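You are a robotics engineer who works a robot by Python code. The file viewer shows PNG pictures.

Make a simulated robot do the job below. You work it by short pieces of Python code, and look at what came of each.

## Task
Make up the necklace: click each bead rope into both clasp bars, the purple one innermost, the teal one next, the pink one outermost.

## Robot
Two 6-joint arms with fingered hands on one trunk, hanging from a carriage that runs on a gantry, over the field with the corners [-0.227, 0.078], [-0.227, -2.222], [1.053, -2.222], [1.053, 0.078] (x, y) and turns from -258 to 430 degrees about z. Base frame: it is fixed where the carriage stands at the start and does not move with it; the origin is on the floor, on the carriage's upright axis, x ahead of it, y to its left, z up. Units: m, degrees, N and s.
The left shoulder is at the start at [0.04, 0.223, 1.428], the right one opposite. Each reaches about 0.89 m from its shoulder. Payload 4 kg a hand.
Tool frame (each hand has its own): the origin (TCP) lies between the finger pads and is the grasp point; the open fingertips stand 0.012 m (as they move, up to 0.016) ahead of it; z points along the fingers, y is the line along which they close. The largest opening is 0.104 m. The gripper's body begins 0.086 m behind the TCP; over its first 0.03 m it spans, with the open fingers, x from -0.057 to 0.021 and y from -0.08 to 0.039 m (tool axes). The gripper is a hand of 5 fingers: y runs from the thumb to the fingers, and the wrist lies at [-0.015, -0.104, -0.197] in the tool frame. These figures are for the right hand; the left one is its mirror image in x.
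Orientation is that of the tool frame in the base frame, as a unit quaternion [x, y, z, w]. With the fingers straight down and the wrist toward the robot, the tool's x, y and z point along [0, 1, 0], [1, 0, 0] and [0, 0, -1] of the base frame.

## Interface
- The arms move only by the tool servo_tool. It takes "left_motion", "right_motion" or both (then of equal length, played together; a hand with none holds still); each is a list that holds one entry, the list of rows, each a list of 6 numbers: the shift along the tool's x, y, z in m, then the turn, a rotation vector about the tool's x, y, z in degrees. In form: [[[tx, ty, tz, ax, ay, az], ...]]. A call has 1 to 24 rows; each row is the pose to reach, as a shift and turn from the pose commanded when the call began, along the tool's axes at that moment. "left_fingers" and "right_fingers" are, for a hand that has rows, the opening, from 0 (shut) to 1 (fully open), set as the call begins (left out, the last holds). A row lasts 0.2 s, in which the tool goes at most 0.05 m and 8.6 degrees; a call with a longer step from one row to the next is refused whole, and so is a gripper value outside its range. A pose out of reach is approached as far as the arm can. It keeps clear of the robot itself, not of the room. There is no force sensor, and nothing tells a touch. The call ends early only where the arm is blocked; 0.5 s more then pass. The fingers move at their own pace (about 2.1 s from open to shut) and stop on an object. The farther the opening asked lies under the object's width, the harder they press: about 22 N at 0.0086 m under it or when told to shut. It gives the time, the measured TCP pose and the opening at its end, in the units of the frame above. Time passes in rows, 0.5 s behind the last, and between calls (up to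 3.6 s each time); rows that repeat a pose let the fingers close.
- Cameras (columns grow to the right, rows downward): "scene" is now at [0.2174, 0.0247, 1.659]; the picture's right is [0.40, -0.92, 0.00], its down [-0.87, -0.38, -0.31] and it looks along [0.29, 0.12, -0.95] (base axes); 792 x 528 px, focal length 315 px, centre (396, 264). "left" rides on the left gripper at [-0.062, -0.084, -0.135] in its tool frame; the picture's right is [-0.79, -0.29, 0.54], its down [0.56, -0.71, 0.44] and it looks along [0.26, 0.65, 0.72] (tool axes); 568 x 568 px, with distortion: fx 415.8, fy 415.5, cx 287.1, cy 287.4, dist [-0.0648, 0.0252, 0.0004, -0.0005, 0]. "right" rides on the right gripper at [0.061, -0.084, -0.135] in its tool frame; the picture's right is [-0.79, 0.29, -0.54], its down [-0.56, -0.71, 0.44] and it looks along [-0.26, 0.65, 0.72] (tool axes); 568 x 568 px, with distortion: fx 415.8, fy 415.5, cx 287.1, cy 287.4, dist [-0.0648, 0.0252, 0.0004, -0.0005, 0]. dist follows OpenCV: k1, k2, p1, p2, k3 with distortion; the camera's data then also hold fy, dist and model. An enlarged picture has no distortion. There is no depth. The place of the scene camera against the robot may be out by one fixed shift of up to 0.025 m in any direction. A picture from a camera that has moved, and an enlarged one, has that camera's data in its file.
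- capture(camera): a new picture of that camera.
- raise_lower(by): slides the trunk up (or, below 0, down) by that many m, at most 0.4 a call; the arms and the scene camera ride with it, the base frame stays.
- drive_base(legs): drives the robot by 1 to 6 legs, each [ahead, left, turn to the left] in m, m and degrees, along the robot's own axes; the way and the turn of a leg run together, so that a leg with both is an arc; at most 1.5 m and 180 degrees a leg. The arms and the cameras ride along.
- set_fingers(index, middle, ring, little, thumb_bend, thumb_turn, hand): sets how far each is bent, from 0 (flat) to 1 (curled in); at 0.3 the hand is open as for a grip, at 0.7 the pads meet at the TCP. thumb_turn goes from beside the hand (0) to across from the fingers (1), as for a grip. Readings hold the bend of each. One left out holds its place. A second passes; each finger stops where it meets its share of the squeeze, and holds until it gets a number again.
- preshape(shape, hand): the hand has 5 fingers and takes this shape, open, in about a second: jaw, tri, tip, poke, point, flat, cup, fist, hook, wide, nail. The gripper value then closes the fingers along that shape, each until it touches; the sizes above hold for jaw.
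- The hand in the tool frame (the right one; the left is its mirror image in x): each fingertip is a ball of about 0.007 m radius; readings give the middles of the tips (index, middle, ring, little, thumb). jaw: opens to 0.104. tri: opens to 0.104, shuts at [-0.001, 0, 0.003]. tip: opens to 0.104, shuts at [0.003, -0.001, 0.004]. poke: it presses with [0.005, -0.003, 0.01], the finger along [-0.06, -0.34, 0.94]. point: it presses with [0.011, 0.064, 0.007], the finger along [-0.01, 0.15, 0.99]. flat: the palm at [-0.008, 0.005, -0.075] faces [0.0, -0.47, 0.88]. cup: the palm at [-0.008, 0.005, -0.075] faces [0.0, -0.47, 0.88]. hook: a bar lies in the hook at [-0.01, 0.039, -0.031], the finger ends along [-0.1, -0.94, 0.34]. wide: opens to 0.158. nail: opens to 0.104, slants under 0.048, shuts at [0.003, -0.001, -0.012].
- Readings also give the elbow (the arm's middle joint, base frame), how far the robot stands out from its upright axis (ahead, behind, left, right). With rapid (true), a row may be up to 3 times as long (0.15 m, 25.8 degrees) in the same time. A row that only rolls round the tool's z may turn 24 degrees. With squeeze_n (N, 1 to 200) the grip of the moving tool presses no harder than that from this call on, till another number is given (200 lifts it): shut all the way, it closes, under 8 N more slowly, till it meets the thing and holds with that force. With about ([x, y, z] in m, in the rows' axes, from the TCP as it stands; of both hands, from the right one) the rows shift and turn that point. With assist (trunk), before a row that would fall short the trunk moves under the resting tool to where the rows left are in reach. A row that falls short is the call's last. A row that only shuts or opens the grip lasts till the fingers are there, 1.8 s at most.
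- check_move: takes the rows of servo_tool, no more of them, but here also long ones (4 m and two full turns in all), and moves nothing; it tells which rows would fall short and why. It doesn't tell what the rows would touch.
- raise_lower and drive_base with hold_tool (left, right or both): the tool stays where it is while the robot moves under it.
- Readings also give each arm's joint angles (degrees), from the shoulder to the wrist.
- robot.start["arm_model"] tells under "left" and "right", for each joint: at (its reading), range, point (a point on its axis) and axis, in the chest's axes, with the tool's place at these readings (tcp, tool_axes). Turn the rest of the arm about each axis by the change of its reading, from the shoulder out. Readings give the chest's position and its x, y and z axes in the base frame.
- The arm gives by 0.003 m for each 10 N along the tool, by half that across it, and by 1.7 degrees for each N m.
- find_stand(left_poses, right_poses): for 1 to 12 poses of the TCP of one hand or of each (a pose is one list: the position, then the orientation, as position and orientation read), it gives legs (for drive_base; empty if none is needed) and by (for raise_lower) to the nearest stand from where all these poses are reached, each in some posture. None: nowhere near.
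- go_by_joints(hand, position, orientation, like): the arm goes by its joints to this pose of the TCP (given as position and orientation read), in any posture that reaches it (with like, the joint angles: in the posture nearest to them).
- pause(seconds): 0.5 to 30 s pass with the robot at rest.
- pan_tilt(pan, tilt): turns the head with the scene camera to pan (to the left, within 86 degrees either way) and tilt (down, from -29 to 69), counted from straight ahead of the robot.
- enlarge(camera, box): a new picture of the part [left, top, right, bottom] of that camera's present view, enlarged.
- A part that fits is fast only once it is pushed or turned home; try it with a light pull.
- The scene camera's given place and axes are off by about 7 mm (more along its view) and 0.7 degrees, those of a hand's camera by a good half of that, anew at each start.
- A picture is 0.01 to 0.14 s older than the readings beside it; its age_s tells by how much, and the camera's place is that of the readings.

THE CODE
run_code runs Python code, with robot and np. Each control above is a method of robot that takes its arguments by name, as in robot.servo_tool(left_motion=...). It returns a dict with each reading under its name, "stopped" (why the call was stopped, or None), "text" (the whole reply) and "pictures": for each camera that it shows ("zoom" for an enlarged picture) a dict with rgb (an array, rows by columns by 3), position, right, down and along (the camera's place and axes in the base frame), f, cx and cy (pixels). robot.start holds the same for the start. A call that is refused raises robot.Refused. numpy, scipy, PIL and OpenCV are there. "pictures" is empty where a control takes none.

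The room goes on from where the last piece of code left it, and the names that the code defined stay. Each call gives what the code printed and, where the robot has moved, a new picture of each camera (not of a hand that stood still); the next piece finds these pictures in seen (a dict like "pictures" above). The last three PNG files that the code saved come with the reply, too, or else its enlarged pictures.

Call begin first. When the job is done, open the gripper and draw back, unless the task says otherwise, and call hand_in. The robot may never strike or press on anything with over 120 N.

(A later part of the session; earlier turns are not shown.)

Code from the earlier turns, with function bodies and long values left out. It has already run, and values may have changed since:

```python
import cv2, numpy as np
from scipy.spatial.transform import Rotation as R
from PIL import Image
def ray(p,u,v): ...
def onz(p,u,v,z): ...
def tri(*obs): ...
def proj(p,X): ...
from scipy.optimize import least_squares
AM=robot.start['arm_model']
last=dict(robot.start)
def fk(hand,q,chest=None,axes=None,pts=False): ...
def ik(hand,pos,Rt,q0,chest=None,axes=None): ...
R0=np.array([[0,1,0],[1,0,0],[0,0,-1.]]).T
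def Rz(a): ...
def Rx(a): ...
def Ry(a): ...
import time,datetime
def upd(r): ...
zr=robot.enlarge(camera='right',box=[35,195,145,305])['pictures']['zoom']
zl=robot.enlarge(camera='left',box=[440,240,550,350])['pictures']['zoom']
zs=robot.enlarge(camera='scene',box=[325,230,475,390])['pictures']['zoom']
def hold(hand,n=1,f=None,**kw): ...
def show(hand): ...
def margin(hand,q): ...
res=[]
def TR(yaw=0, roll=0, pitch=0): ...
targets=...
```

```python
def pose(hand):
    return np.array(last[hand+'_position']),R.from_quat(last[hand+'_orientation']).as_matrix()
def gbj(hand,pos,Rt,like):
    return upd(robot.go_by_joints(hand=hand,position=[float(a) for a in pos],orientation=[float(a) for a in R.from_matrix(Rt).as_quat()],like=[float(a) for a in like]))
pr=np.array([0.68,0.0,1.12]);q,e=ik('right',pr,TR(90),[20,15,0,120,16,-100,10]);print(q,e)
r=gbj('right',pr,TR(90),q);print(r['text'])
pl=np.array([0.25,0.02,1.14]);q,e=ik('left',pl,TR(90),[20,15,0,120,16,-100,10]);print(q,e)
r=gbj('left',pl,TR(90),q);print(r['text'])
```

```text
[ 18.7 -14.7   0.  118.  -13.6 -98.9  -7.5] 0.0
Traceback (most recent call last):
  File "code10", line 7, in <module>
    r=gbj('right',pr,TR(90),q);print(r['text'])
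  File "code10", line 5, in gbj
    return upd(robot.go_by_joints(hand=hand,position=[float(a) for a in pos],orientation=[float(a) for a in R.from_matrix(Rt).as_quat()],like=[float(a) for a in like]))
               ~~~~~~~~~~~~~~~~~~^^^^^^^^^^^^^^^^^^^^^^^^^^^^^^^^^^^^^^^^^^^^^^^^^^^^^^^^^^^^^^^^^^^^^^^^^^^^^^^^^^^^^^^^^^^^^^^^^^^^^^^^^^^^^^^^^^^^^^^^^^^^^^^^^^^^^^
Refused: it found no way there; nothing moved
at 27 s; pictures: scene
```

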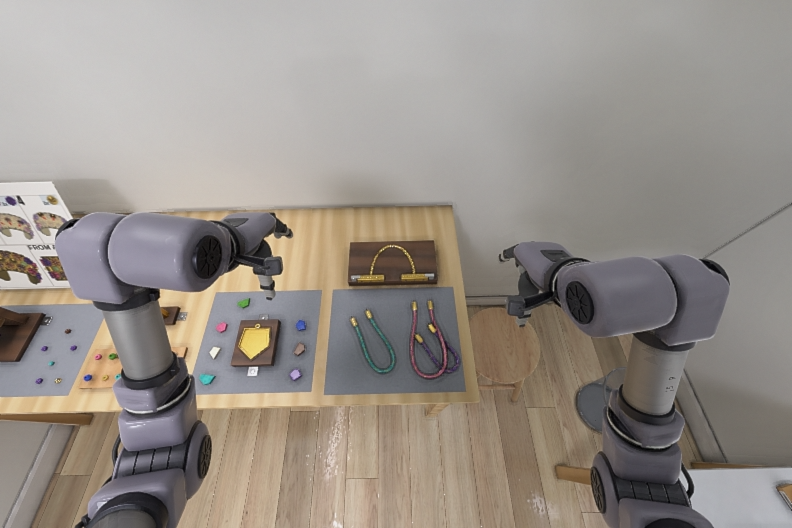

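```python
def goq(hand,q):
    p,Rt=fk(hand,q)
    r=gbj(hand,p,Rt,q)
    print(hand,'want',q,'got',r[hand+'_joint angles'],r[hand+'_position'])
    return r
seq=[[5,15,0,110,-150,55,-150],[0,15,0,100,-110,20,-110],[0,15,0,100,-60,-20,-60],[0,10,0,108,-20,-55,-20],[8,5,0,115,0,-90,0]]
for q in seq: print(q,fk('right',q)[0],fk('left',q)[0])
for q in seq:
    goq('right',q)
```

```text
[5, 15, 0, 110, -150, 55, -150] [0.6099 0.0363 1.0921] [0.3289 0.0406 1.092 ]
[0, 15, 0, 100, -110, 20, -110] [0.6487 0.0634 1.1925] [0.2911 0.0689 1.1925]
[0, 15, 0, 100, -60, -20, -60] [0.8897 0.057  1.2066] [0.0499 0.0699 1.2067]
[0, 10, 0, 108, -20, -55, -20] [0.8873 0.0037 1.0463] [0.0507 0.0165 1.0464]
[8, 5, 0, 115, 0, -90, 0] [ 0.7786 -0.0277  1.0356] [ 0.1584 -0.0183  1.0357]
right want [5, 15, 0, 110, -150, 55, -150] got [4.9, 15.2, 0.0, 110.0, -149.7, 54.8, -149.9] [0.6103, 0.0361, 1.0929]
right want [0, 15, 0, 100, -110, 20, -110] got [-0.1, 15.4, 0.0, 100.3, -110.9, 20.0, -108.6] [0.6488, 0.0636, 1.1936]
right want [0, 15, 0, 100, -60, -20, -60] got [-0.1, 15.2, 0.0, 100.1, -59.6, -19.9, -60.4] [0.89, 0.0577, 1.2077]
right want [0, 10, 0, 108, -20, -55, -20] got [-0.1, 9.8, 0.0, 107.9, -20.4, -54.8, -19.6] [0.8874, 0.0039, 1.0459]
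right want [8, 5, 0, 115, 0, -90, 0] got [7.9, 4.8, 0.0, 115.1, -0.4, -90.0, -0.4] [0.7788, -0.027, 1.0358]
at 35 s; pictures: scene, right
```

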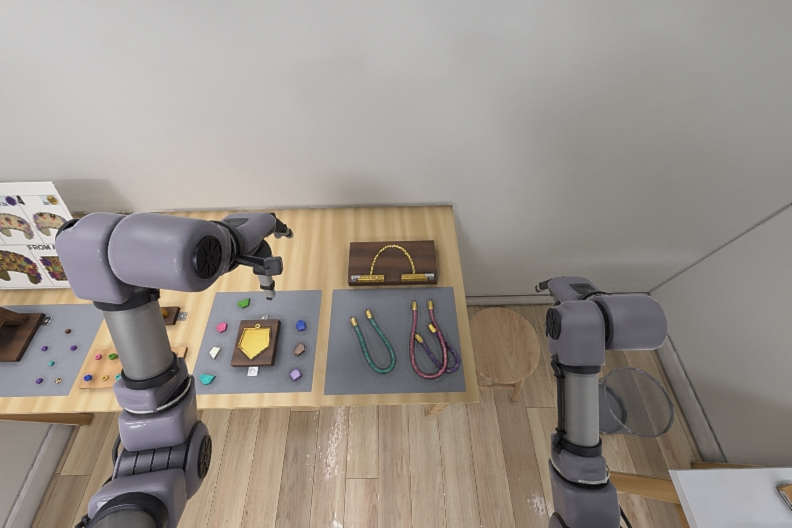

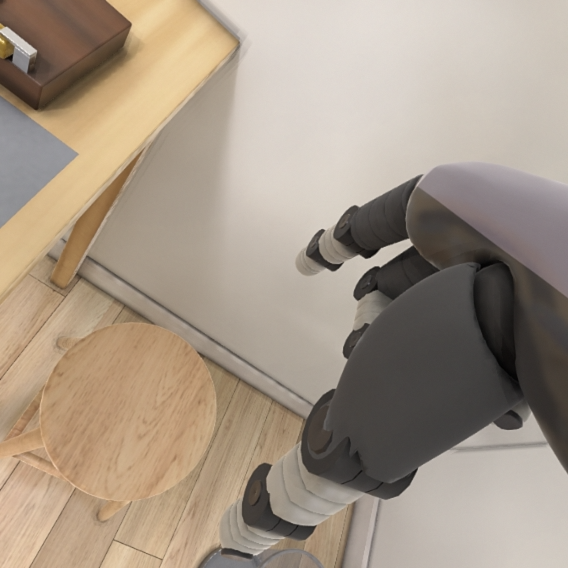

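```python
def rows_to(p0,Ra,p1,Rb,step=0.03,astep=6.0,nmin=1):
    d=Ra.T@(np.array(p1)-p0);rv=R.from_matrix(Ra.T@Rb).as_rotvec(degrees=True)
    n=max(nmin,int(np.ceil(np.linalg.norm(d)/step)),int(np.ceil(np.linalg.norm(rv)/astep)))
    return [[float(a) for a in np.r_[d*k/n,rv*k/n]] for k in range(1,n+1)]
def move(hand,p1,Rb=None,f=None,step=0.03,astep=6.0,verbose=True,**kw):
    for it in range(6):
        p0,Ra=pose(hand)
        if Rb is None: Rb=Ra
        rows=rows_to(p0,Ra,p1,Rb,step,astep)
        a={hand+'_motion':[rows[:24]]}
        if f is not None and it==0: a[hand+'_fingers']=f
        r=upd(robot.servo_tool(**a,**kw))
        if r['stopped'] or len(rows)<=24: break
    p,Rn=pose(hand)
    if verbose: print(hand,'at',p,'err mm',((p-p1)*1000).round(1),'deg',R.from_matrix(Rn@Rb.T).as_rotvec(degrees=True).round(1),'q',last[hand+'_joint angles'],'w',last[hand+'_width'])
    return r
r=move('right',np.array([0.8,-0.03,1.1]),TR(80))
r=upd(robot.drive_base(legs=[[0.11,0.44,0.8]]))
print(r['text'])
r=upd(robot.pan_tilt(pan=-45,tilt=55))
```

```text
right at [ 0.7977 -0.0321  1.0995] err mm [-2.3 -2.1 -0.5] deg [0.  0.3 0.2] q [9.4, 13.3, 0.0, 123.9, 6.7, -96.6, 14.2] w 0.0997
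clock: 39.4
left_position: [-0.1785, 0.1314, 1.1958]
left_orientation: [0.002, 1.0, 0.0, -0.001]
left_width: 0.1037
left_shape: jaw
left_bend: [0.3, 0.3, 0.3, 0.3, 0.3, 0.98]
left_fingertips: [[-0.0108, 0.0581, 0.0028], [0.0096, 0.0587, 0.0039], [0.0308, 0.0592, -0.0002], [0.0548, 0.0544, -0.018], [0.0002, -0.0584, 0.002]]
left_joint angles: [29.7, 16.2, 0.0, 118.3, -162.9, 109.9, -171.9]
left_elbow: [-0.2904, -0.1582, 1.1574]
right_position: [0.3615, 0.0872, 1.0988]
right_orientation: [0.08, 0.997, -0.002, -0.003]
right_width: 0.0997
right_shape: tip
right_bend: [0.31, 0.93, 0.95, 0.96, 0.3, 0.98]
right_fingertips: [[0.0105, 0.0567, 0.0034], [-0.0105, -0.0048, -0.0468], [-0.0257, -0.0071, -0.0549], [-0.0418, -0.0102, -0.0617], [0.0003, -0.059, 0.002]]
right_joint angles: [9.4, 13.4, 0.0, 123.8, 6.8, -96.5, 14.2]
right_elbow: [0.3301, -0.2659, 1.1026]
trunk travel left (down, up): [-0.681, 0.119]
robot x, y, heading: [0.0313, -0.39, 89.6]
stands out: [0.595, 0.094, 0.381, 0.396]
chest position: [0.0287, -0.3903, 1.428]
chest axes: [[0.0053, 1.0, 0.0], [-1.0, 0.0053, 0.0002], [0.0002, 0.0, 1.0]]
head pan, tilt: [0.0, 59.9]
at 41 s; pictures: scene, right, left
```

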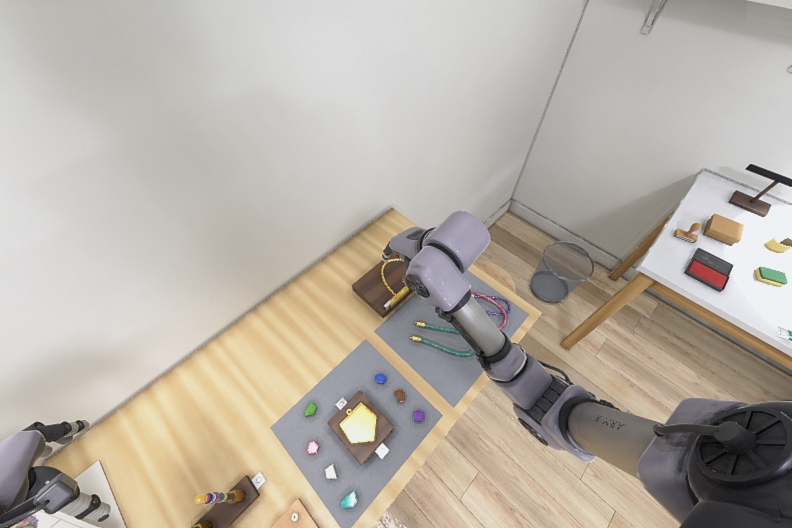

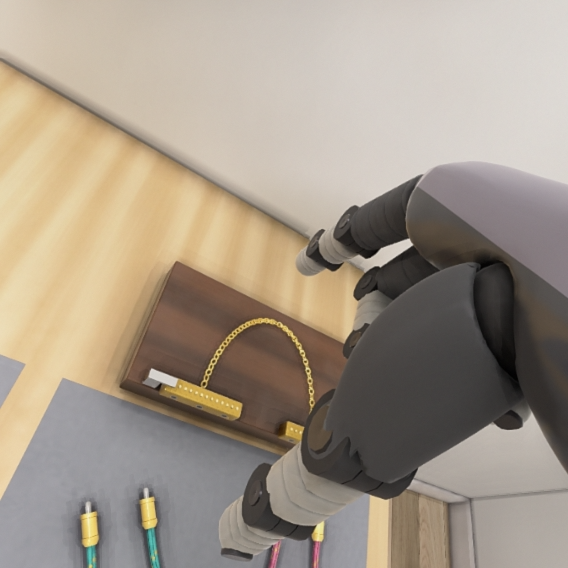

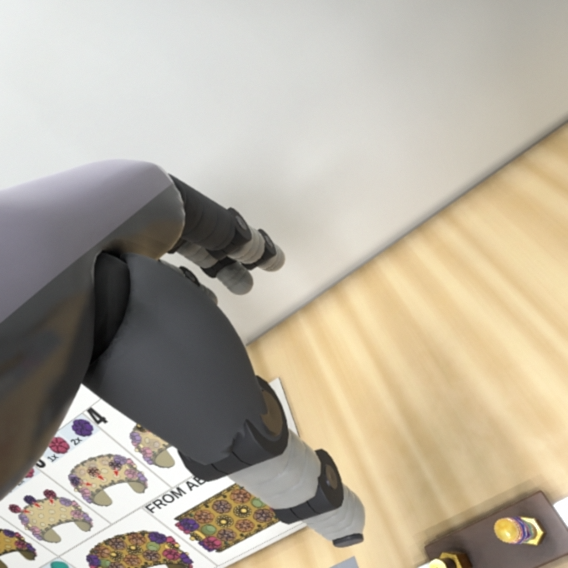

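```python
def zoom_at(cam,X,half=48,base=None):
    p=base if base is not None else robot.capture(camera=cam)['pictures'][cam]
    u,v=proj(p,X);H,W=p['rgb'].shape[:2]
    hx=half*W/H
    u=float(np.clip(u,hx,W-hx));v=float(np.clip(v,half,H-half))
    return robot.enlarge(camera=cam,box=[int(round(u-hx)),int(round(v-half)),int(round(u+hx)),int(round(v+half))])['pictures']['zoom']
def montage(ims,name,cols=3,size=None):
    ims=[(i['rgb'] if isinstance(i,dict) else i) for i in ims]
    if size: ims=[cv2.resize(i,(size,int(size*i.shape[0]/i.shape[1])),interpolation=cv2.INTER_AREA) for i in ims]
    h=max(i.shape[0] for i in ims);w=max(i.shape[1] for i in ims)
    rows=(len(ims)+cols-1)//cols
    M=np.zeros((rows*h,cols*w,3),np.uint8)
    for k,i in enumerate(ims): M[(k//cols)*h:(k//cols)*h+i.shape[0],(k%cols)*w:(k%cols)*w+i.shape[1]]=i
    Image.fromarray(M).save(name)
BL=np.array([0.40,0.13,0.905]);BR=np.array([0.522,0.13,0.905])
views=[]
for p,yaw,roll,pit in [((0.50,0.06,1.02),90,0,0),((0.52,0.04,0.99),70,0,0),((0.44,-0.01,0.99),45,0,0),((0.56,0.08,0.99),105,0,0)]:
    r=move('right',np.array(p),TR(yaw,roll,pit))
    b=robot.capture(camera='right')['pictures']['right']
    views.append(dict(base=b,pose=pose('right'),L=zoom_at('right',BL,75,b),R=zoom_at('right',BR,75,b)))
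montage([v[k] for v in views for k in ('base','L','R')],'m.png',3,420)
```

```text
right at [0.4985 0.0586 1.0208] err mm [-1.5 -1.4  0.8] deg [-0.2  0.1 -0.3] q [-11.4, 51.7, 0.0, 111.5, 38.7, -57.1, 20.0] w 0.0997
right at [0.5219 0.041  0.9894] err mm [ 1.9  1.  -0.6] deg [0.3 0.2 0.1] q [-13.8, 45.0, 0.0, 109.1, 21.2, -59.6, 39.0] w 0.0997
right at [ 0.4401 -0.0105  0.9893] err mm [ 0.1 -0.5 -0.7] deg [ 0.2 -0.3  0.3] q [-13.9, 18.8, 0.0, 120.3, -11.0, -81.9, 52.3] w 0.0997
right at [0.56   0.0803 0.9891] err mm [ 0.   0.3 -0.9] deg [-0.2  0.3 -0.4] q [-1.4, 52.3, 0.0, 91.9, 62.5, -54.0, -16.7] w 0.0997
at 48 s; pictures: scene, right, m.png
```

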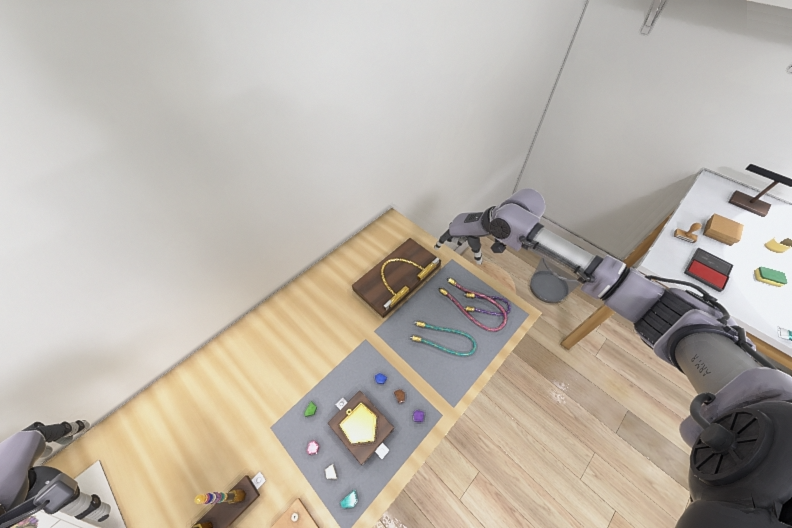

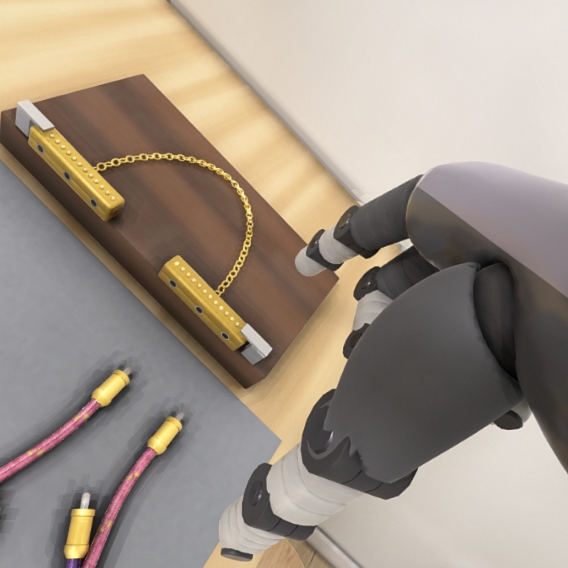

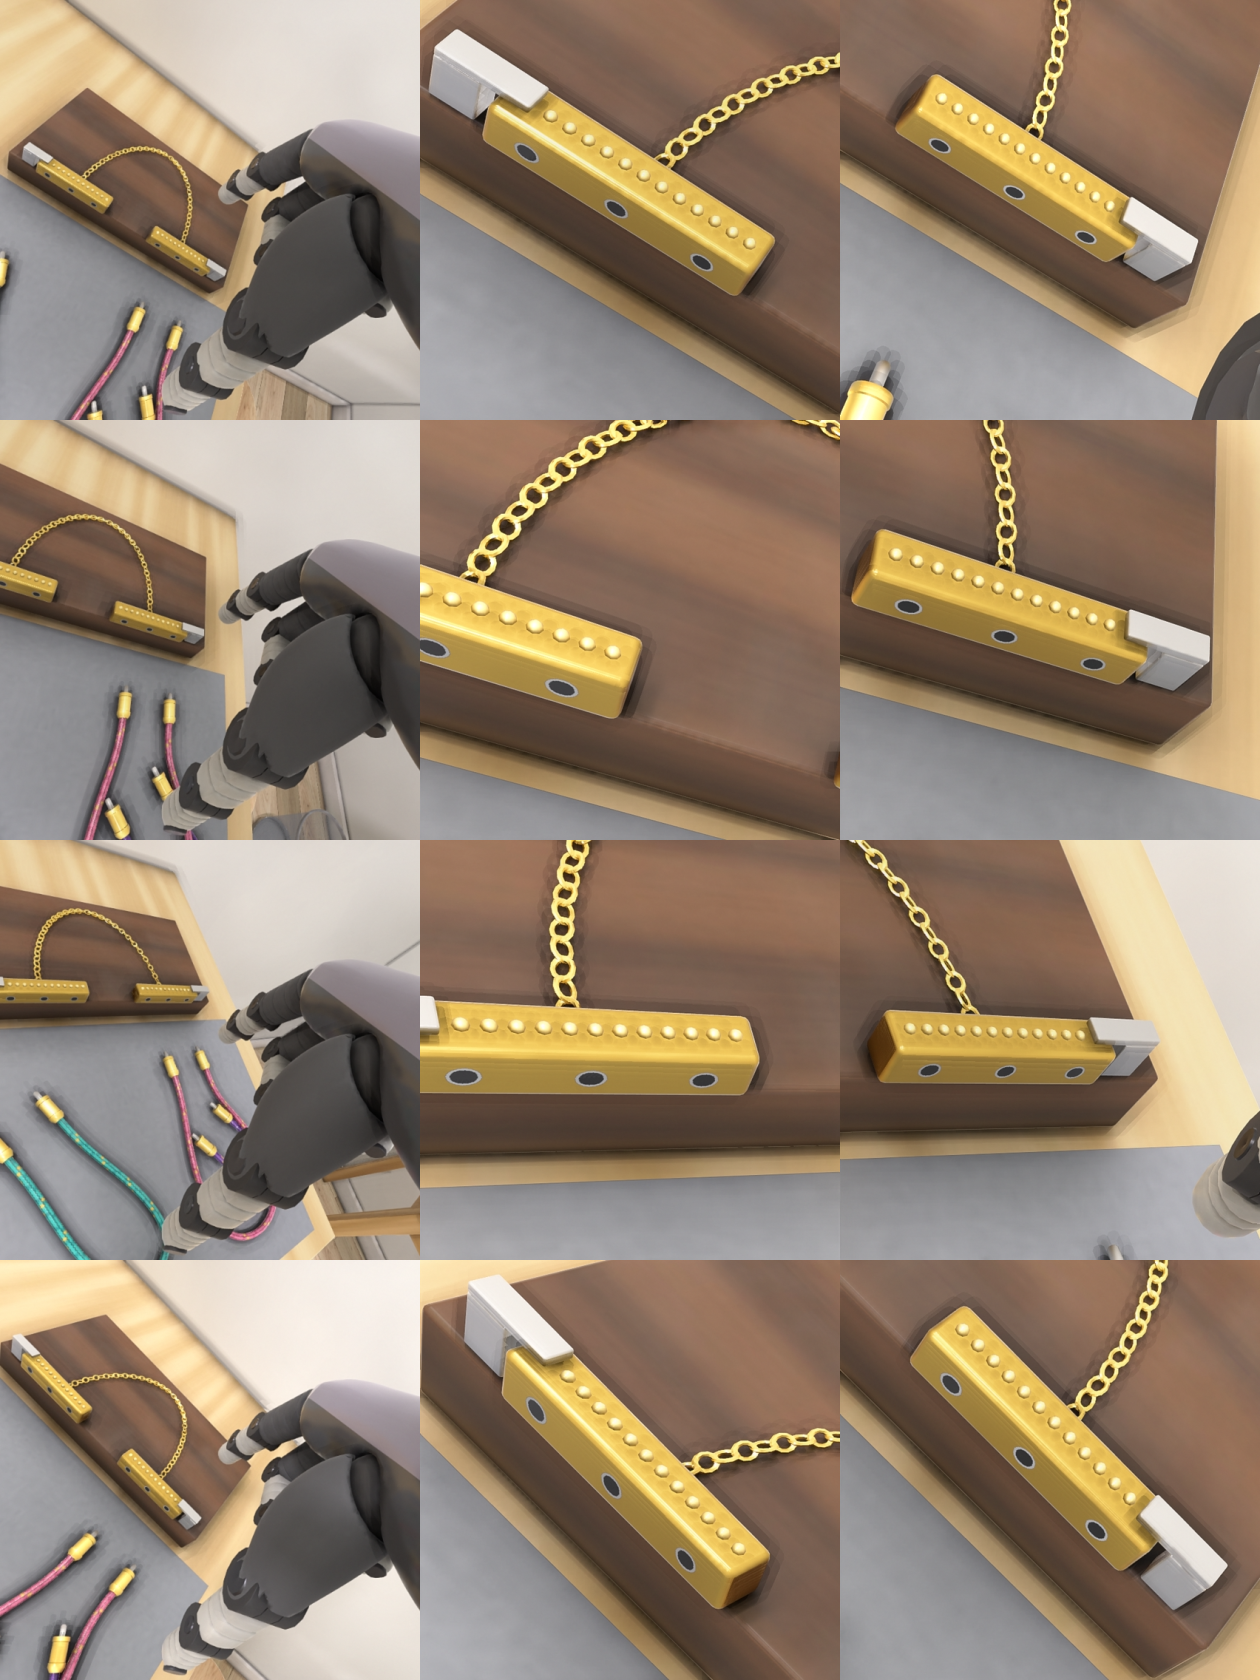

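```python
for p,yaw,roll,pit in [((0.45,0.03,1.0),75,20,0),((0.40,0.05,0.99),85,0,-15),((0.50,0.04,1.0),60,-15,15),((0.50,0.0,0.98),25,0,20),((0.53,0.07,1.08),90,15,10),((0.50,0.03,0.99),40,20,0)]:
    r=move('right',np.array(p),TR(yaw,roll,pit))
    b=robot.capture(camera='right')['pictures']['right']
    views.append(dict(base=b,pose=pose('right'),L=zoom_at('right',BL,75,b),R=zoom_at('right',BR,75,b)))
def find_sockets(z):
    im=z['rgb'];hsv=cv2.cvtColor(cv2.GaussianBlur(im,(3,3),0),cv2.COLOR_RGB2HSV)
    yel=((hsv[...,0]>15)&(hsv[...,0]<35)&(hsv[...,1]>110)&(hsv[...,2]>90)).astype(np.uint8)
    cs,hi=cv2.findContours(yel,cv2.RETR_CCOMP,cv2.CHAIN_APPROX_NONE)
    out=[]
    if hi is None: return out
    for c,h in zip(cs,hi[0]):
        if h[3]<0 or len(c)<20: continue
        e=cv2.fitEllipse(c);a=cv2.contourArea(c)
        if a<60 or abs(a/(np.pi*e[1][0]*e[1][1]/4)-1)>0.06: continue
        u,v=int(e[0][0]),int(e[0][1])
        if not(0<=u<im.shape[1] and 0<=v<im.shape[0]): continue
        if hsv[v,u,2]<130 and hsv[v,u,1]<70: out.append((e[0][0],e[0][1],e[1][1]))
    return sorted(out)
for v in views:
    print([[tuple(np.round(s,1).tolist()) for s in find_sockets(v[k])] for k in 'LR'])
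montage([v[k] for v in views[4:] for k in ('base','L','R')],'m.png',6,300)
```

```text
right at [0.4515 0.0294 1.0004] err mm [ 1.5 -0.6  0.4] deg [ 0.  -0.2  0.1] q [2.0, 32.4, 0.0, 110.0, 26.8, -93.4, 24.2] w 0.0997
right at [0.3987 0.0497 0.9892] err mm [-1.3 -0.3 -0.8] deg [-0.2 -0.5  0.1] q [-4.6, 9.4, 0.0, 115.0, -8.2, -74.7, 2.7] w 0.0997
right at [0.5002 0.041  1.001 ] err mm [0.2 1.  1. ] deg [ 0.1  0.3 -0.1] q [-26.6, 45.1, 0.0, 110.1, -1.9, -35.7, 72.9] w 0.0997
right at [ 0.4991 -0.0006  0.9789] err mm [-0.9 -0.6 -1.1] deg [0.3 0.2 0.2] q [-23.5, 35.8, 0.0, 115.5, -3.7, -65.6, 94.7] w 0.0997
right at [0.5319 0.0714 1.0784] err mm [ 1.9  1.4 -1.6] deg [-0.2  0.1 -0.1] q [8.4, 55.5, 0.0, 99.6, 62.1, -80.9, 12.7] w 0.0997
right at [0.4979 0.0284 0.991 ] err mm [-2.1 -1.6  1. ] deg [-0.1  0.1 -0. ] q [1.9, 35.4, 0.0, 104.3, 22.4, -94.2, 56.0] w 0.0997
[[(143.8, 206.2, 42.1), (264.7, 282.0, 40.0), (380.5, 354.6, 38.1)], [(134.4, 196.6, 35.4), (235.1, 259.9, 34.5), (331.8, 320.6, 34.0)]]
[[(191.0, 362.0, 49.6)], [(92.2, 252.3, 40.8), (221.7, 292.5, 38.4), (341.7, 329.7, 36.4)]]
[[(58.5, 320.0, 51.7), (231.0, 322.5, 45.7), (383.4, 324.7, 41.3)], [(120.6, 311.2, 34.4), (223.4, 312.8, 32.7), (316.8, 314.2, 31.5)]]
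[[(156.6, 203.0, 45.6), (258.2, 304.9, 43.5), (358.7, 405.4, 41.9)], [(149.6, 167.8, 40.3), (248.6, 267.3, 39.6), (346.3, 365.1, 39.5)]]
[[(127.1, 220.4, 43.2), (260.8, 277.1, 40.3), (386.7, 330.5, 38.6)], [(322.9, 304.2, 34.4)]]
[[(125.0, 175.8, 41.4), (229.0, 261.2, 39.0), (324.8, 339.7, 37.1)], [(152.6, 195.0, 32.9), (222.3, 252.2, 32.2)]]
[[(79.0, 325.6, 49.5), (247.8, 327.8, 45.4)], [(107.9, 312.3, 38.3), (234.0, 314.0, 36.4), (351.0, 315.5, 35.0)]]
[[], [(132.2, 410.9, 41.7), (253.1, 345.7, 38.6), (362.3, 286.6, 36.1)]]
[[], []]
[[], []]
at 60 s; pictures: scene, right, m.png
```

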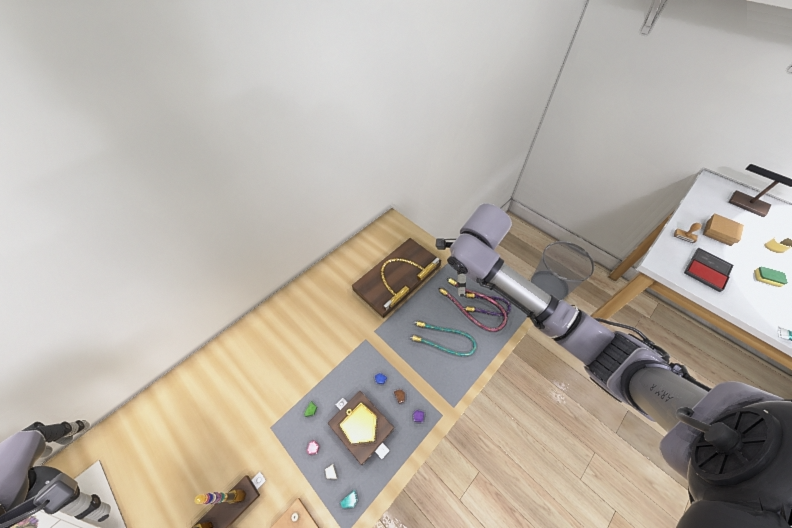

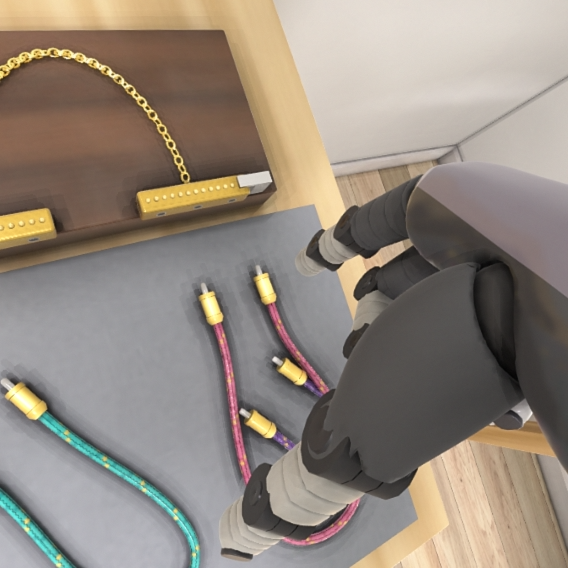

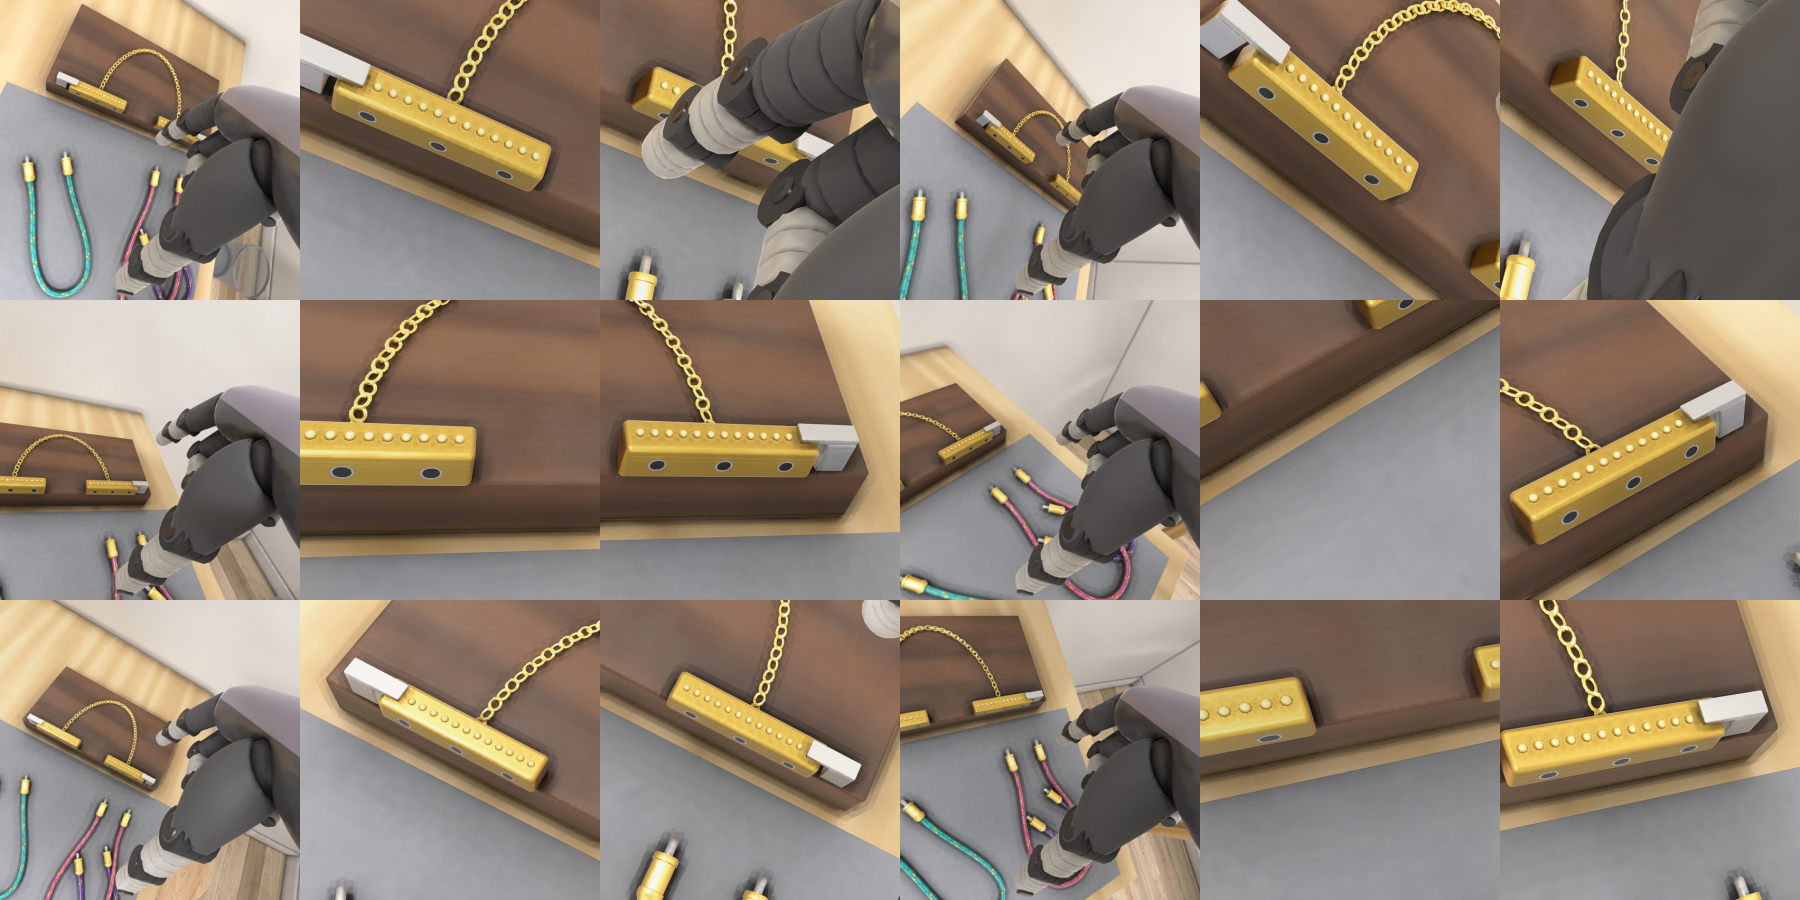

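```python
ids=[([0,1,2],[3,4,5]),([2],[3,4,5]),([0,1,2],[3,4,5]),([0,1,2],[3,4,5]),([0,1,2],[5]),([0,1,2],[3,4]),([1,2],[3,4,5]),([],[3,4,5]),([],[]),([],[])]
obs=[]
for vi,(v,idv) in enumerate(zip(views,ids)):
    for k,ii in zip('LR',idv):
        for s,i in zip(find_sockets(v[k]),ii): obs.append((vi,v[k],i,s[0],s[1]))
CAL={'right':np.zeros(6),'left':np.zeros(6)}
def corr(p,c,extra=None):
    M=np.array([p['right'],p['down'],p['along']]).T
    U,_,Vt=np.linalg.svd(M);M=U@Vt
    pos=np.array(p['position'])+M@c[:3];M=M@R.from_rotvec(c[3:]).as_matrix()
    if extra is not None:
        pos=pos+extra[:3];M=R.from_rotvec(extra[3:]).as_matrix()@M
    q=dict(p);q.update(position=pos,right=M[:,0],down=M[:,1],along=M[:,2]);return q
def BA(obs,nv,X0,sp=0.0003,sr=0.002,spx=0.6):
    n=len(X0)
    def f(x):
        c=x[:6];X=x[6:6+3*n].reshape(n,3);E=x[6+3*n:].reshape(nv,6)
        r=[(proj(corr(p,c,E[vi]),X[i])-np.array([u+.5,v+.5]))/spx for vi,p,i,u,v in obs]
        return np.r_[np.concatenate(r),c[:3]/0.004,c[3:]/0.007,(E[:,:3]/sp).ravel(),(E[:,3:]/sr).ravel()]
    x0=np.r_[np.zeros(6),np.array(X0).ravel(),np.zeros(6*nv)]
    s=least_squares(f,x0,x_scale=0.001)
    cov=np.linalg.inv(s.jac.T@s.jac);sd=np.sqrt(np.diag(cov))
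    return s.x[:6],s.x[6:6+3*n].reshape(n,3),s.x[6+3*n:].reshape(nv,6),s,sd
X0=[[0.376+0.024*i+(0.05 if i>2 else 0),0.13,0.905] for i in range(6)]
c,X,E,s,sd=BA(obs,len(views),X0)
print('cam',c[:3]*1000,np.degrees(c[3:]),'sd',sd[:3]*1000,np.degrees(sd[3:6]))
print(X,sd[6:9]*1000);print(np.c_[E[:,:3]*1000,np.degrees(E[:,3:])].round(2));print('rms',np.sqrt(np.mean(s.fun[:2*len(obs)]**2))*0.6)
```

```text
cam [-4.4497  0.7818  1.9938] [-0.0721  0.0473  0.273 ] sd [0.9552 0.7661 1.4238] [0.1589 0.1786 0.2208]
[[0.3691 0.1343 0.8885]
 [0.3931 0.1342 0.8885]
 [0.4171 0.1341 0.8886]
 [0.4891 0.1338 0.8885]
 [0.5132 0.1337 0.8885]
 [0.5372 0.1336 0.8884]] [0.7398 0.6934 1.1638]
[[ 0.1  -0.14 -0.04 -0.11 -0.06 -0.08]
 [ 0.19  0.37 -0.26  0.12 -0.04 -0.04]
 [-0.02  0.07  0.15  0.1  -0.05  0.04]
 [-0.09  0.07 -0.02  0.04  0.    0.05]
 [-0.19 -0.13  0.23 -0.02  0.05 -0.03]
 [ 0.13  0.06 -0.2  -0.05  0.05  0.05]
 [-0.11 -0.21  0.21 -0.03  0.04 -0.03]
 [-0.02 -0.09 -0.08 -0.08  0.02  0.01]
 [ 0.    0.    0.    0.    0.    0.  ]
 [ 0.    0.    0.    0.    0.    0.  ]]
rms 0.16188033417639144
at 60 s; pictures: none, as the robot has not moved
```

```python
CAL['right']=c.copy();SOCK=X.copy()
def cp(cam): return corr(robot.capture(camera=cam)['pictures'][cam],CAL[cam])
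def zoom(cam,X,half=48):
    b=cp(cam)
    return corr(zoom_at(cam,X,half,b),CAL[cam])
b=cp('right')
print('mat corner',tri((b,314,205),(corr(views[3]['base'],c),282,438),(corr(views[1]['base'],c),224*568/420,254*568/420)))
capguess={'pkL':onz(b,211,307,0.868),'pkR':onz(b,265,288,0.868),'puR':onz(b,291,371,0.868),'puL':onz(b,260,424,0.868),'teR':onz(b,25,400,0.868)}
print(capguess)
cv1={k:zoom('right',v,48) for k,v in capguess.items()}
r=move('right',np.array([0.56,0.02,0.97]),TR(100,0,0))
cv2_={k:zoom('right',v,48) for k,v in capguess.items()}
montage([cv1['pkL'],cv1['pkR'],cv1['puL'],cv2_['pkL'],cv2_['pkR'],cv2_['puL']],'m.png',3)
```

```text
mat corner (array([0.6199, 0.1266, 0.8547]), [0.0006, 0.0009, 0.0009])
{'pkL': array([0.507 , 0.0697, 0.868 ]), 'pkR': array([0.5491, 0.0713, 0.868 ]), 'puR': array([0.548, 0.009, 0.868]), 'puL': array([ 0.514 , -0.0163,  0.868 ]), 'teR': array([0.3884, 0.0506, 0.868 ])}
right at [0.5607 0.0203 0.9699] err mm [ 0.7  0.3 -0.1] deg [ 0.3 -0.3 -0.1] q [-21.6, 62.1, 0.0, 101.0, 58.3, -36.8, 0.3] w 0.0997
at 62 s; pictures: scene, right, m.png
```

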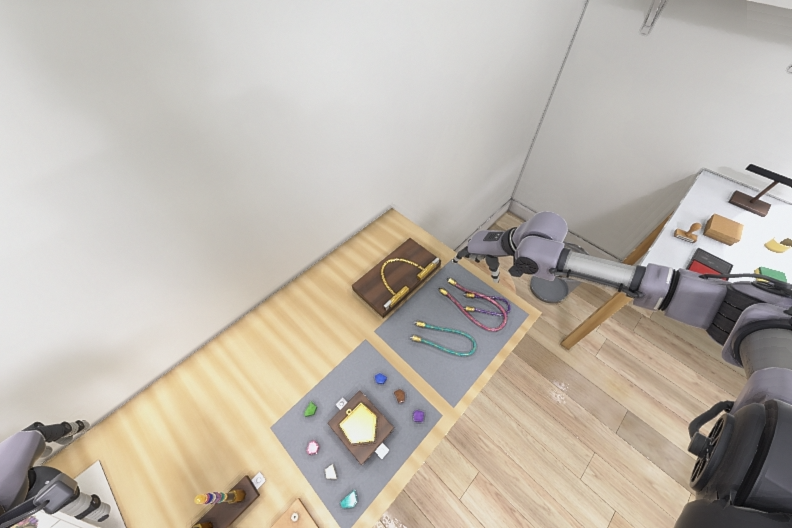

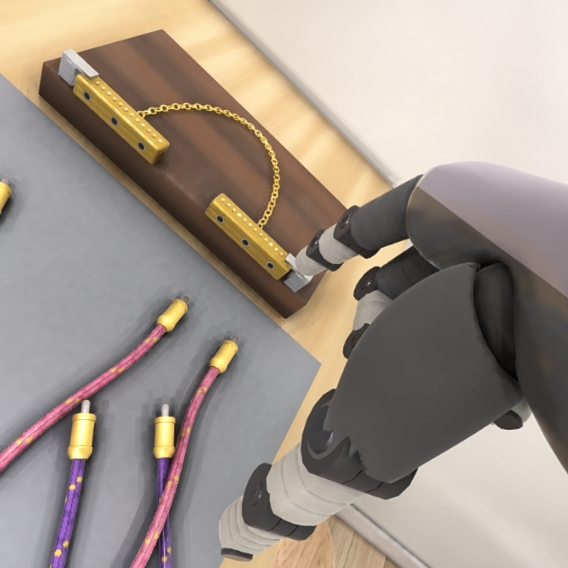

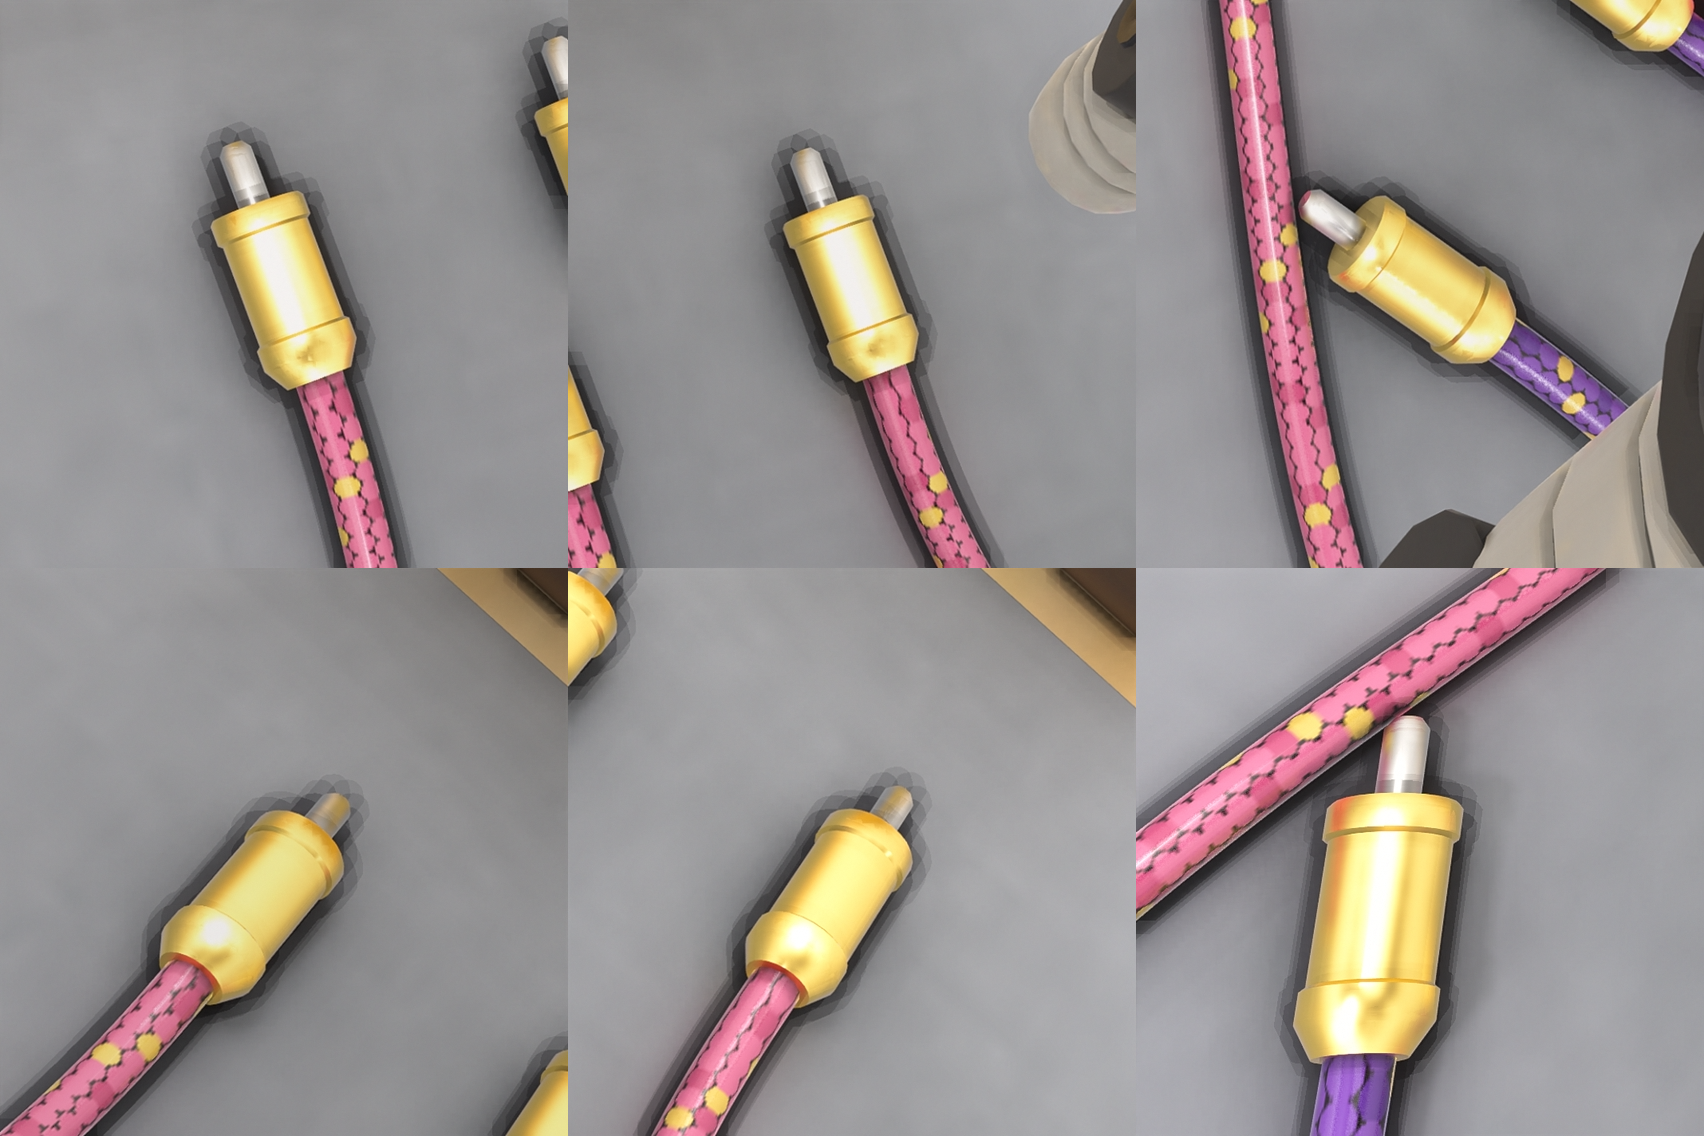

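```python
tip,e1=tri((cv1['puL'],170,203),(cv2_['puL'],272,148));rear,e2=tri((cv1['puL'],369,340),(cv2_['puL'],221,489))
print(tip,e1,rear,e2,np.linalg.norm(tip-rear))
z=cv2_['puL'];d=(tip+rear)/2-z['position'];sc=(d@z['along'])/z['f']*1000;print('mm/px',sc)
print('ring',137*sc,'body',128*sc,'pin',47*sc,'rope',75*sc)
def yellow(im):
    f=cv2.GaussianBlur(im,(3,3),0).astype(float)
    return (np.minimum(f[...,0],f[...,1])-f[...,2])
def prof(dim):
    rr,rb,rc,l1,l2,l3,l4=dim
    return [(0,rr-0.0004),(-0.0004,rr),(-l1,rr),(-l1-1e-5,rb),(-l2,rb),(-l2-1e-5,rr),(-l3,rr),(-l4,rc)]
DIM=np.array([0.0068,0.0062,0.0046,0.0035,0.018,0.022,0.026]);PINL=0.008;PINR=0.0023
def circ(F,a,s,r,n=48):
    e1=np.cross(a,[0.3,0.1,1]);e1/=np.linalg.norm(e1);e2=np.cross(a,e1);t=np.linspace(0,2*np.pi,n,endpoint=False)
    return F+a*s+r*(np.cos(t)[:,None]*e1+np.sin(t)[:,None]*e2)
def projN(p,X):
    X=np.asarray(X)-p['position'];c=np.c_[X@p['right'],X@p['down'],X@p['along']]
    if p.get('dist') is not None:
        K=np.array([[p['f'],0,p['cx']],[0,p.get('fy',p['f']),p['cy']],[0,0,1]])
        return cv2.projectPoints(c,np.zeros(3),np.zeros(3),K,np.array(p['dist']))[0][:,0]
    return np.c_[p['cx']+p['f']*c[:,0]/c[:,2],p['cy']+p['f']*c[:,1]/c[:,2]]
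def capmask(p,F,a,dim=None,pin=True):
    dim=DIM if dim is None else dim
    H,W=p['rgb'].shape[:2];m=np.zeros((H,W),np.uint8)
    segs=[prof(dim)]+([[(0,PINR),(PINL-0.001,PINR),(PINL,PINR-0.0008)]] if pin else [])
    for pr in segs:
        C=[projN(p,circ(F,a,s,r))-0.5 for s,r in pr]
        for c0,c1 in zip(C[:-1],C[1:]):
            h=cv2.convexHull((np.r_[c0,c1]*16).round().astype(np.int32))
            cv2.fillConvexPoly(m,h,255,cv2.LINE_8,4)
    return m
def overlay(p,F,a,im=None,col=(255,0,0)):
    im=p['rgb'].copy() if im is None else im
    cs,_=cv2.findContours(capmask(p,F,a),cv2.RETR_LIST,cv2.CHAIN_APPROX_NONE)
    cv2.drawContours(im,cs,-1,col,1);return im
a=(tip-rear)/np.linalg.norm(tip-rear);F=tip-a*PINL
montage([overlay(cv1['puL'],F,a),overlay(cv2_['puL'],F,a)],'m.png',2)
```

```text
[ 0.5057 -0.005   0.8583] [0.001, 0.001] [ 0.5229 -0.0296  0.8604] [0.0013, 0.0013] 0.030085201364979025
mm/px 0.0907120283353949
ring 12.427547881949103 body 11.611139626930548 pin 4.263465331763561 rope 6.803402125154618
at 62 s; pictures: m.png
```

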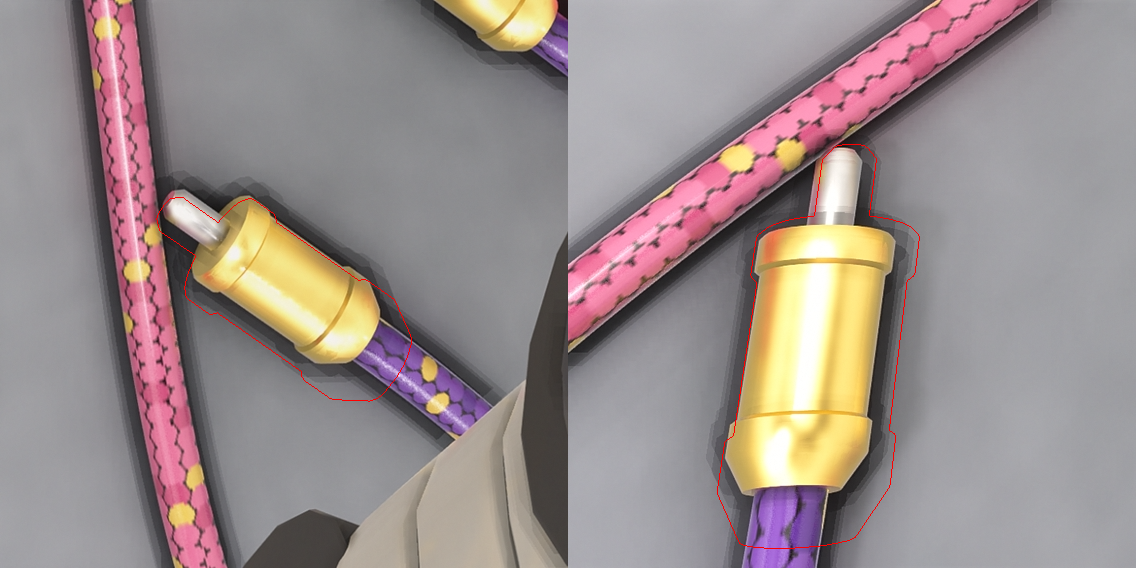

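```python
def sd_profile(s,r,dim,pin=False):
    P=np.array([(0,-1.0)]+prof(dim)+[(-dim[6],-1.0)])
    A=P[:-1];B=P[1:];D=B-A
    q=np.stack([s,r],-1)[...,None,:]-A
    t=np.clip((q*D).sum(-1)/(D*D).sum(-1),0,1)
    dist=np.linalg.norm(q-t[...,None]*D,axis=-1).min(-1)
    pr=np.array(prof(dim))[::-1]
    inside=(s<0)&(s>-dim[6])&(r<np.interp(s,pr[:,0],pr[:,1]))
    return np.where(inside,-dist,dist)
def raysN(p,uv):
    uv=np.asarray(uv,float)
    d=((uv[:,0]-p['cx'])/p['f'])[:,None]*p['right']+((uv[:,1]-p['cy'])/p['f'])[:,None]*p['down']+p['along']
    return np.array(p['position']),d/np.linalg.norm(d,axis=1)[:,None]
def ray_sd(o,d,F,a,dim):
    t0=d@(F-a*0.011-o)
    T=t0[:,None]+np.linspace(-0.016,0.016,33)
    for k in range(2):
        P=o+T[...,None]*d[:,None,:]-F
        s=P@a;r=np.linalg.norm(P-s[...,None]*a,axis=-1)
        sd=sd_profile(s,r,dim)
        if k==0: T=T[np.arange(len(T)),sd.argmin(1)][:,None]+np.linspace(-0.001,0.001,11)
    return sd.min(1)
def cap_contour(p,seed=None,thr=35):
    m=(yellow(p['rgb'])>thr).astype(np.uint8)
    m=cv2.morphologyEx(m,cv2.MORPH_OPEN,np.ones((3,3),np.uint8))
    m=cv2.morphologyEx(m,cv2.MORPH_CLOSE,np.ones((5,5),np.uint8))
    cs,_=cv2.findContours(m,cv2.RETR_EXTERNAL,cv2.CHAIN_APPROX_NONE)
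    seed=(284,284) if seed is None else seed
    cs=[c for c in cs if cv2.contourArea(c)>300]
    c=max(cs,key=lambda c:cv2.pointPolygonTest(c,(float(seed[0]),float(seed[1])),True))
    return c[:,0,:].astype(float)+0.5
def ax(yaw,pit): return np.array([-np.sin(yaw)*np.cos(pit),np.cos(yaw)*np.cos(pit),np.sin(pit)])
names=['pkL','pkR','puL'];data=[]
for i,n in enumerate(names):
    for j,cvv in enumerate((cv1,cv2_)):
        ct=cap_contour(cvv[n])[::6];data.append((i,j,cvv[n],ct))
def f(x):
    dim=x[:7];out=[]
    for i,j,p,ct in data:
        y=x[7+5*i:12+5*i];o,d=raysN(p,ct)
        out.append(ray_sd(o+(x[22:25]*(j-.5)),d,y[:3],ax(y[3],y[4]),dim)*1e4)
    return np.r_[np.concatenate(out),x[22:25]*1000]
x0=np.r_[0.0062,0.0057,0.0042,0.003,0.016,0.019,0.023]
for n,yw in zip(names,(0,0,0.6)):
    cc=tri((cv1[n],*cap_contour(cv1[n]).mean(0)),(cv2_[n],*cap_contour(cv2_[n]).mean(0)))[0]
    x0=np.r_[x0,cc+ax(yw,0)*0.011,yw,0]
x0=np.r_[x0,0,0,0]
t=time.time();s=least_squares(f,x0,loss='soft_l1',x_scale=np.r_[[.001]*7,[.001,.001,.001,.1,.1]*3,[.001]*3],diff_step=None,max_nfev=30);print(time.time()-t)
DIM=s.x[:7].copy();print(DIM*1000,s.x[7:22].reshape(3,5),s.x[22:]*1000,np.median(abs(s.fun))/10)
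PINL=0.007;PINR=0.002
ims=[]
for i,j,p,ct in data:
    y=s.x[7+5*i:12+5*i];ims.append(overlay(p,y[:3]-s.x[22:25]*(j-.5),ax(y[3],y[4]))[100:520,80:480])
montage(ims,'m.png',3)
```

```text
16.956422567367554
[0.6255 0.355  0.2718 0.193  1.3607 0.8839 1.518 ] [[ 0.4732 -0.0022  1.1031  0.0548  0.1386]
 [ 0.4763 -0.0021  1.1031  0.0607  0.1462]
 [ 0.4733 -0.0086  1.1031  0.6716  0.0763]] [-72.9905 121.7282  40.207 ] 0.014391958764313647
at 62 s; pictures: m.png
```

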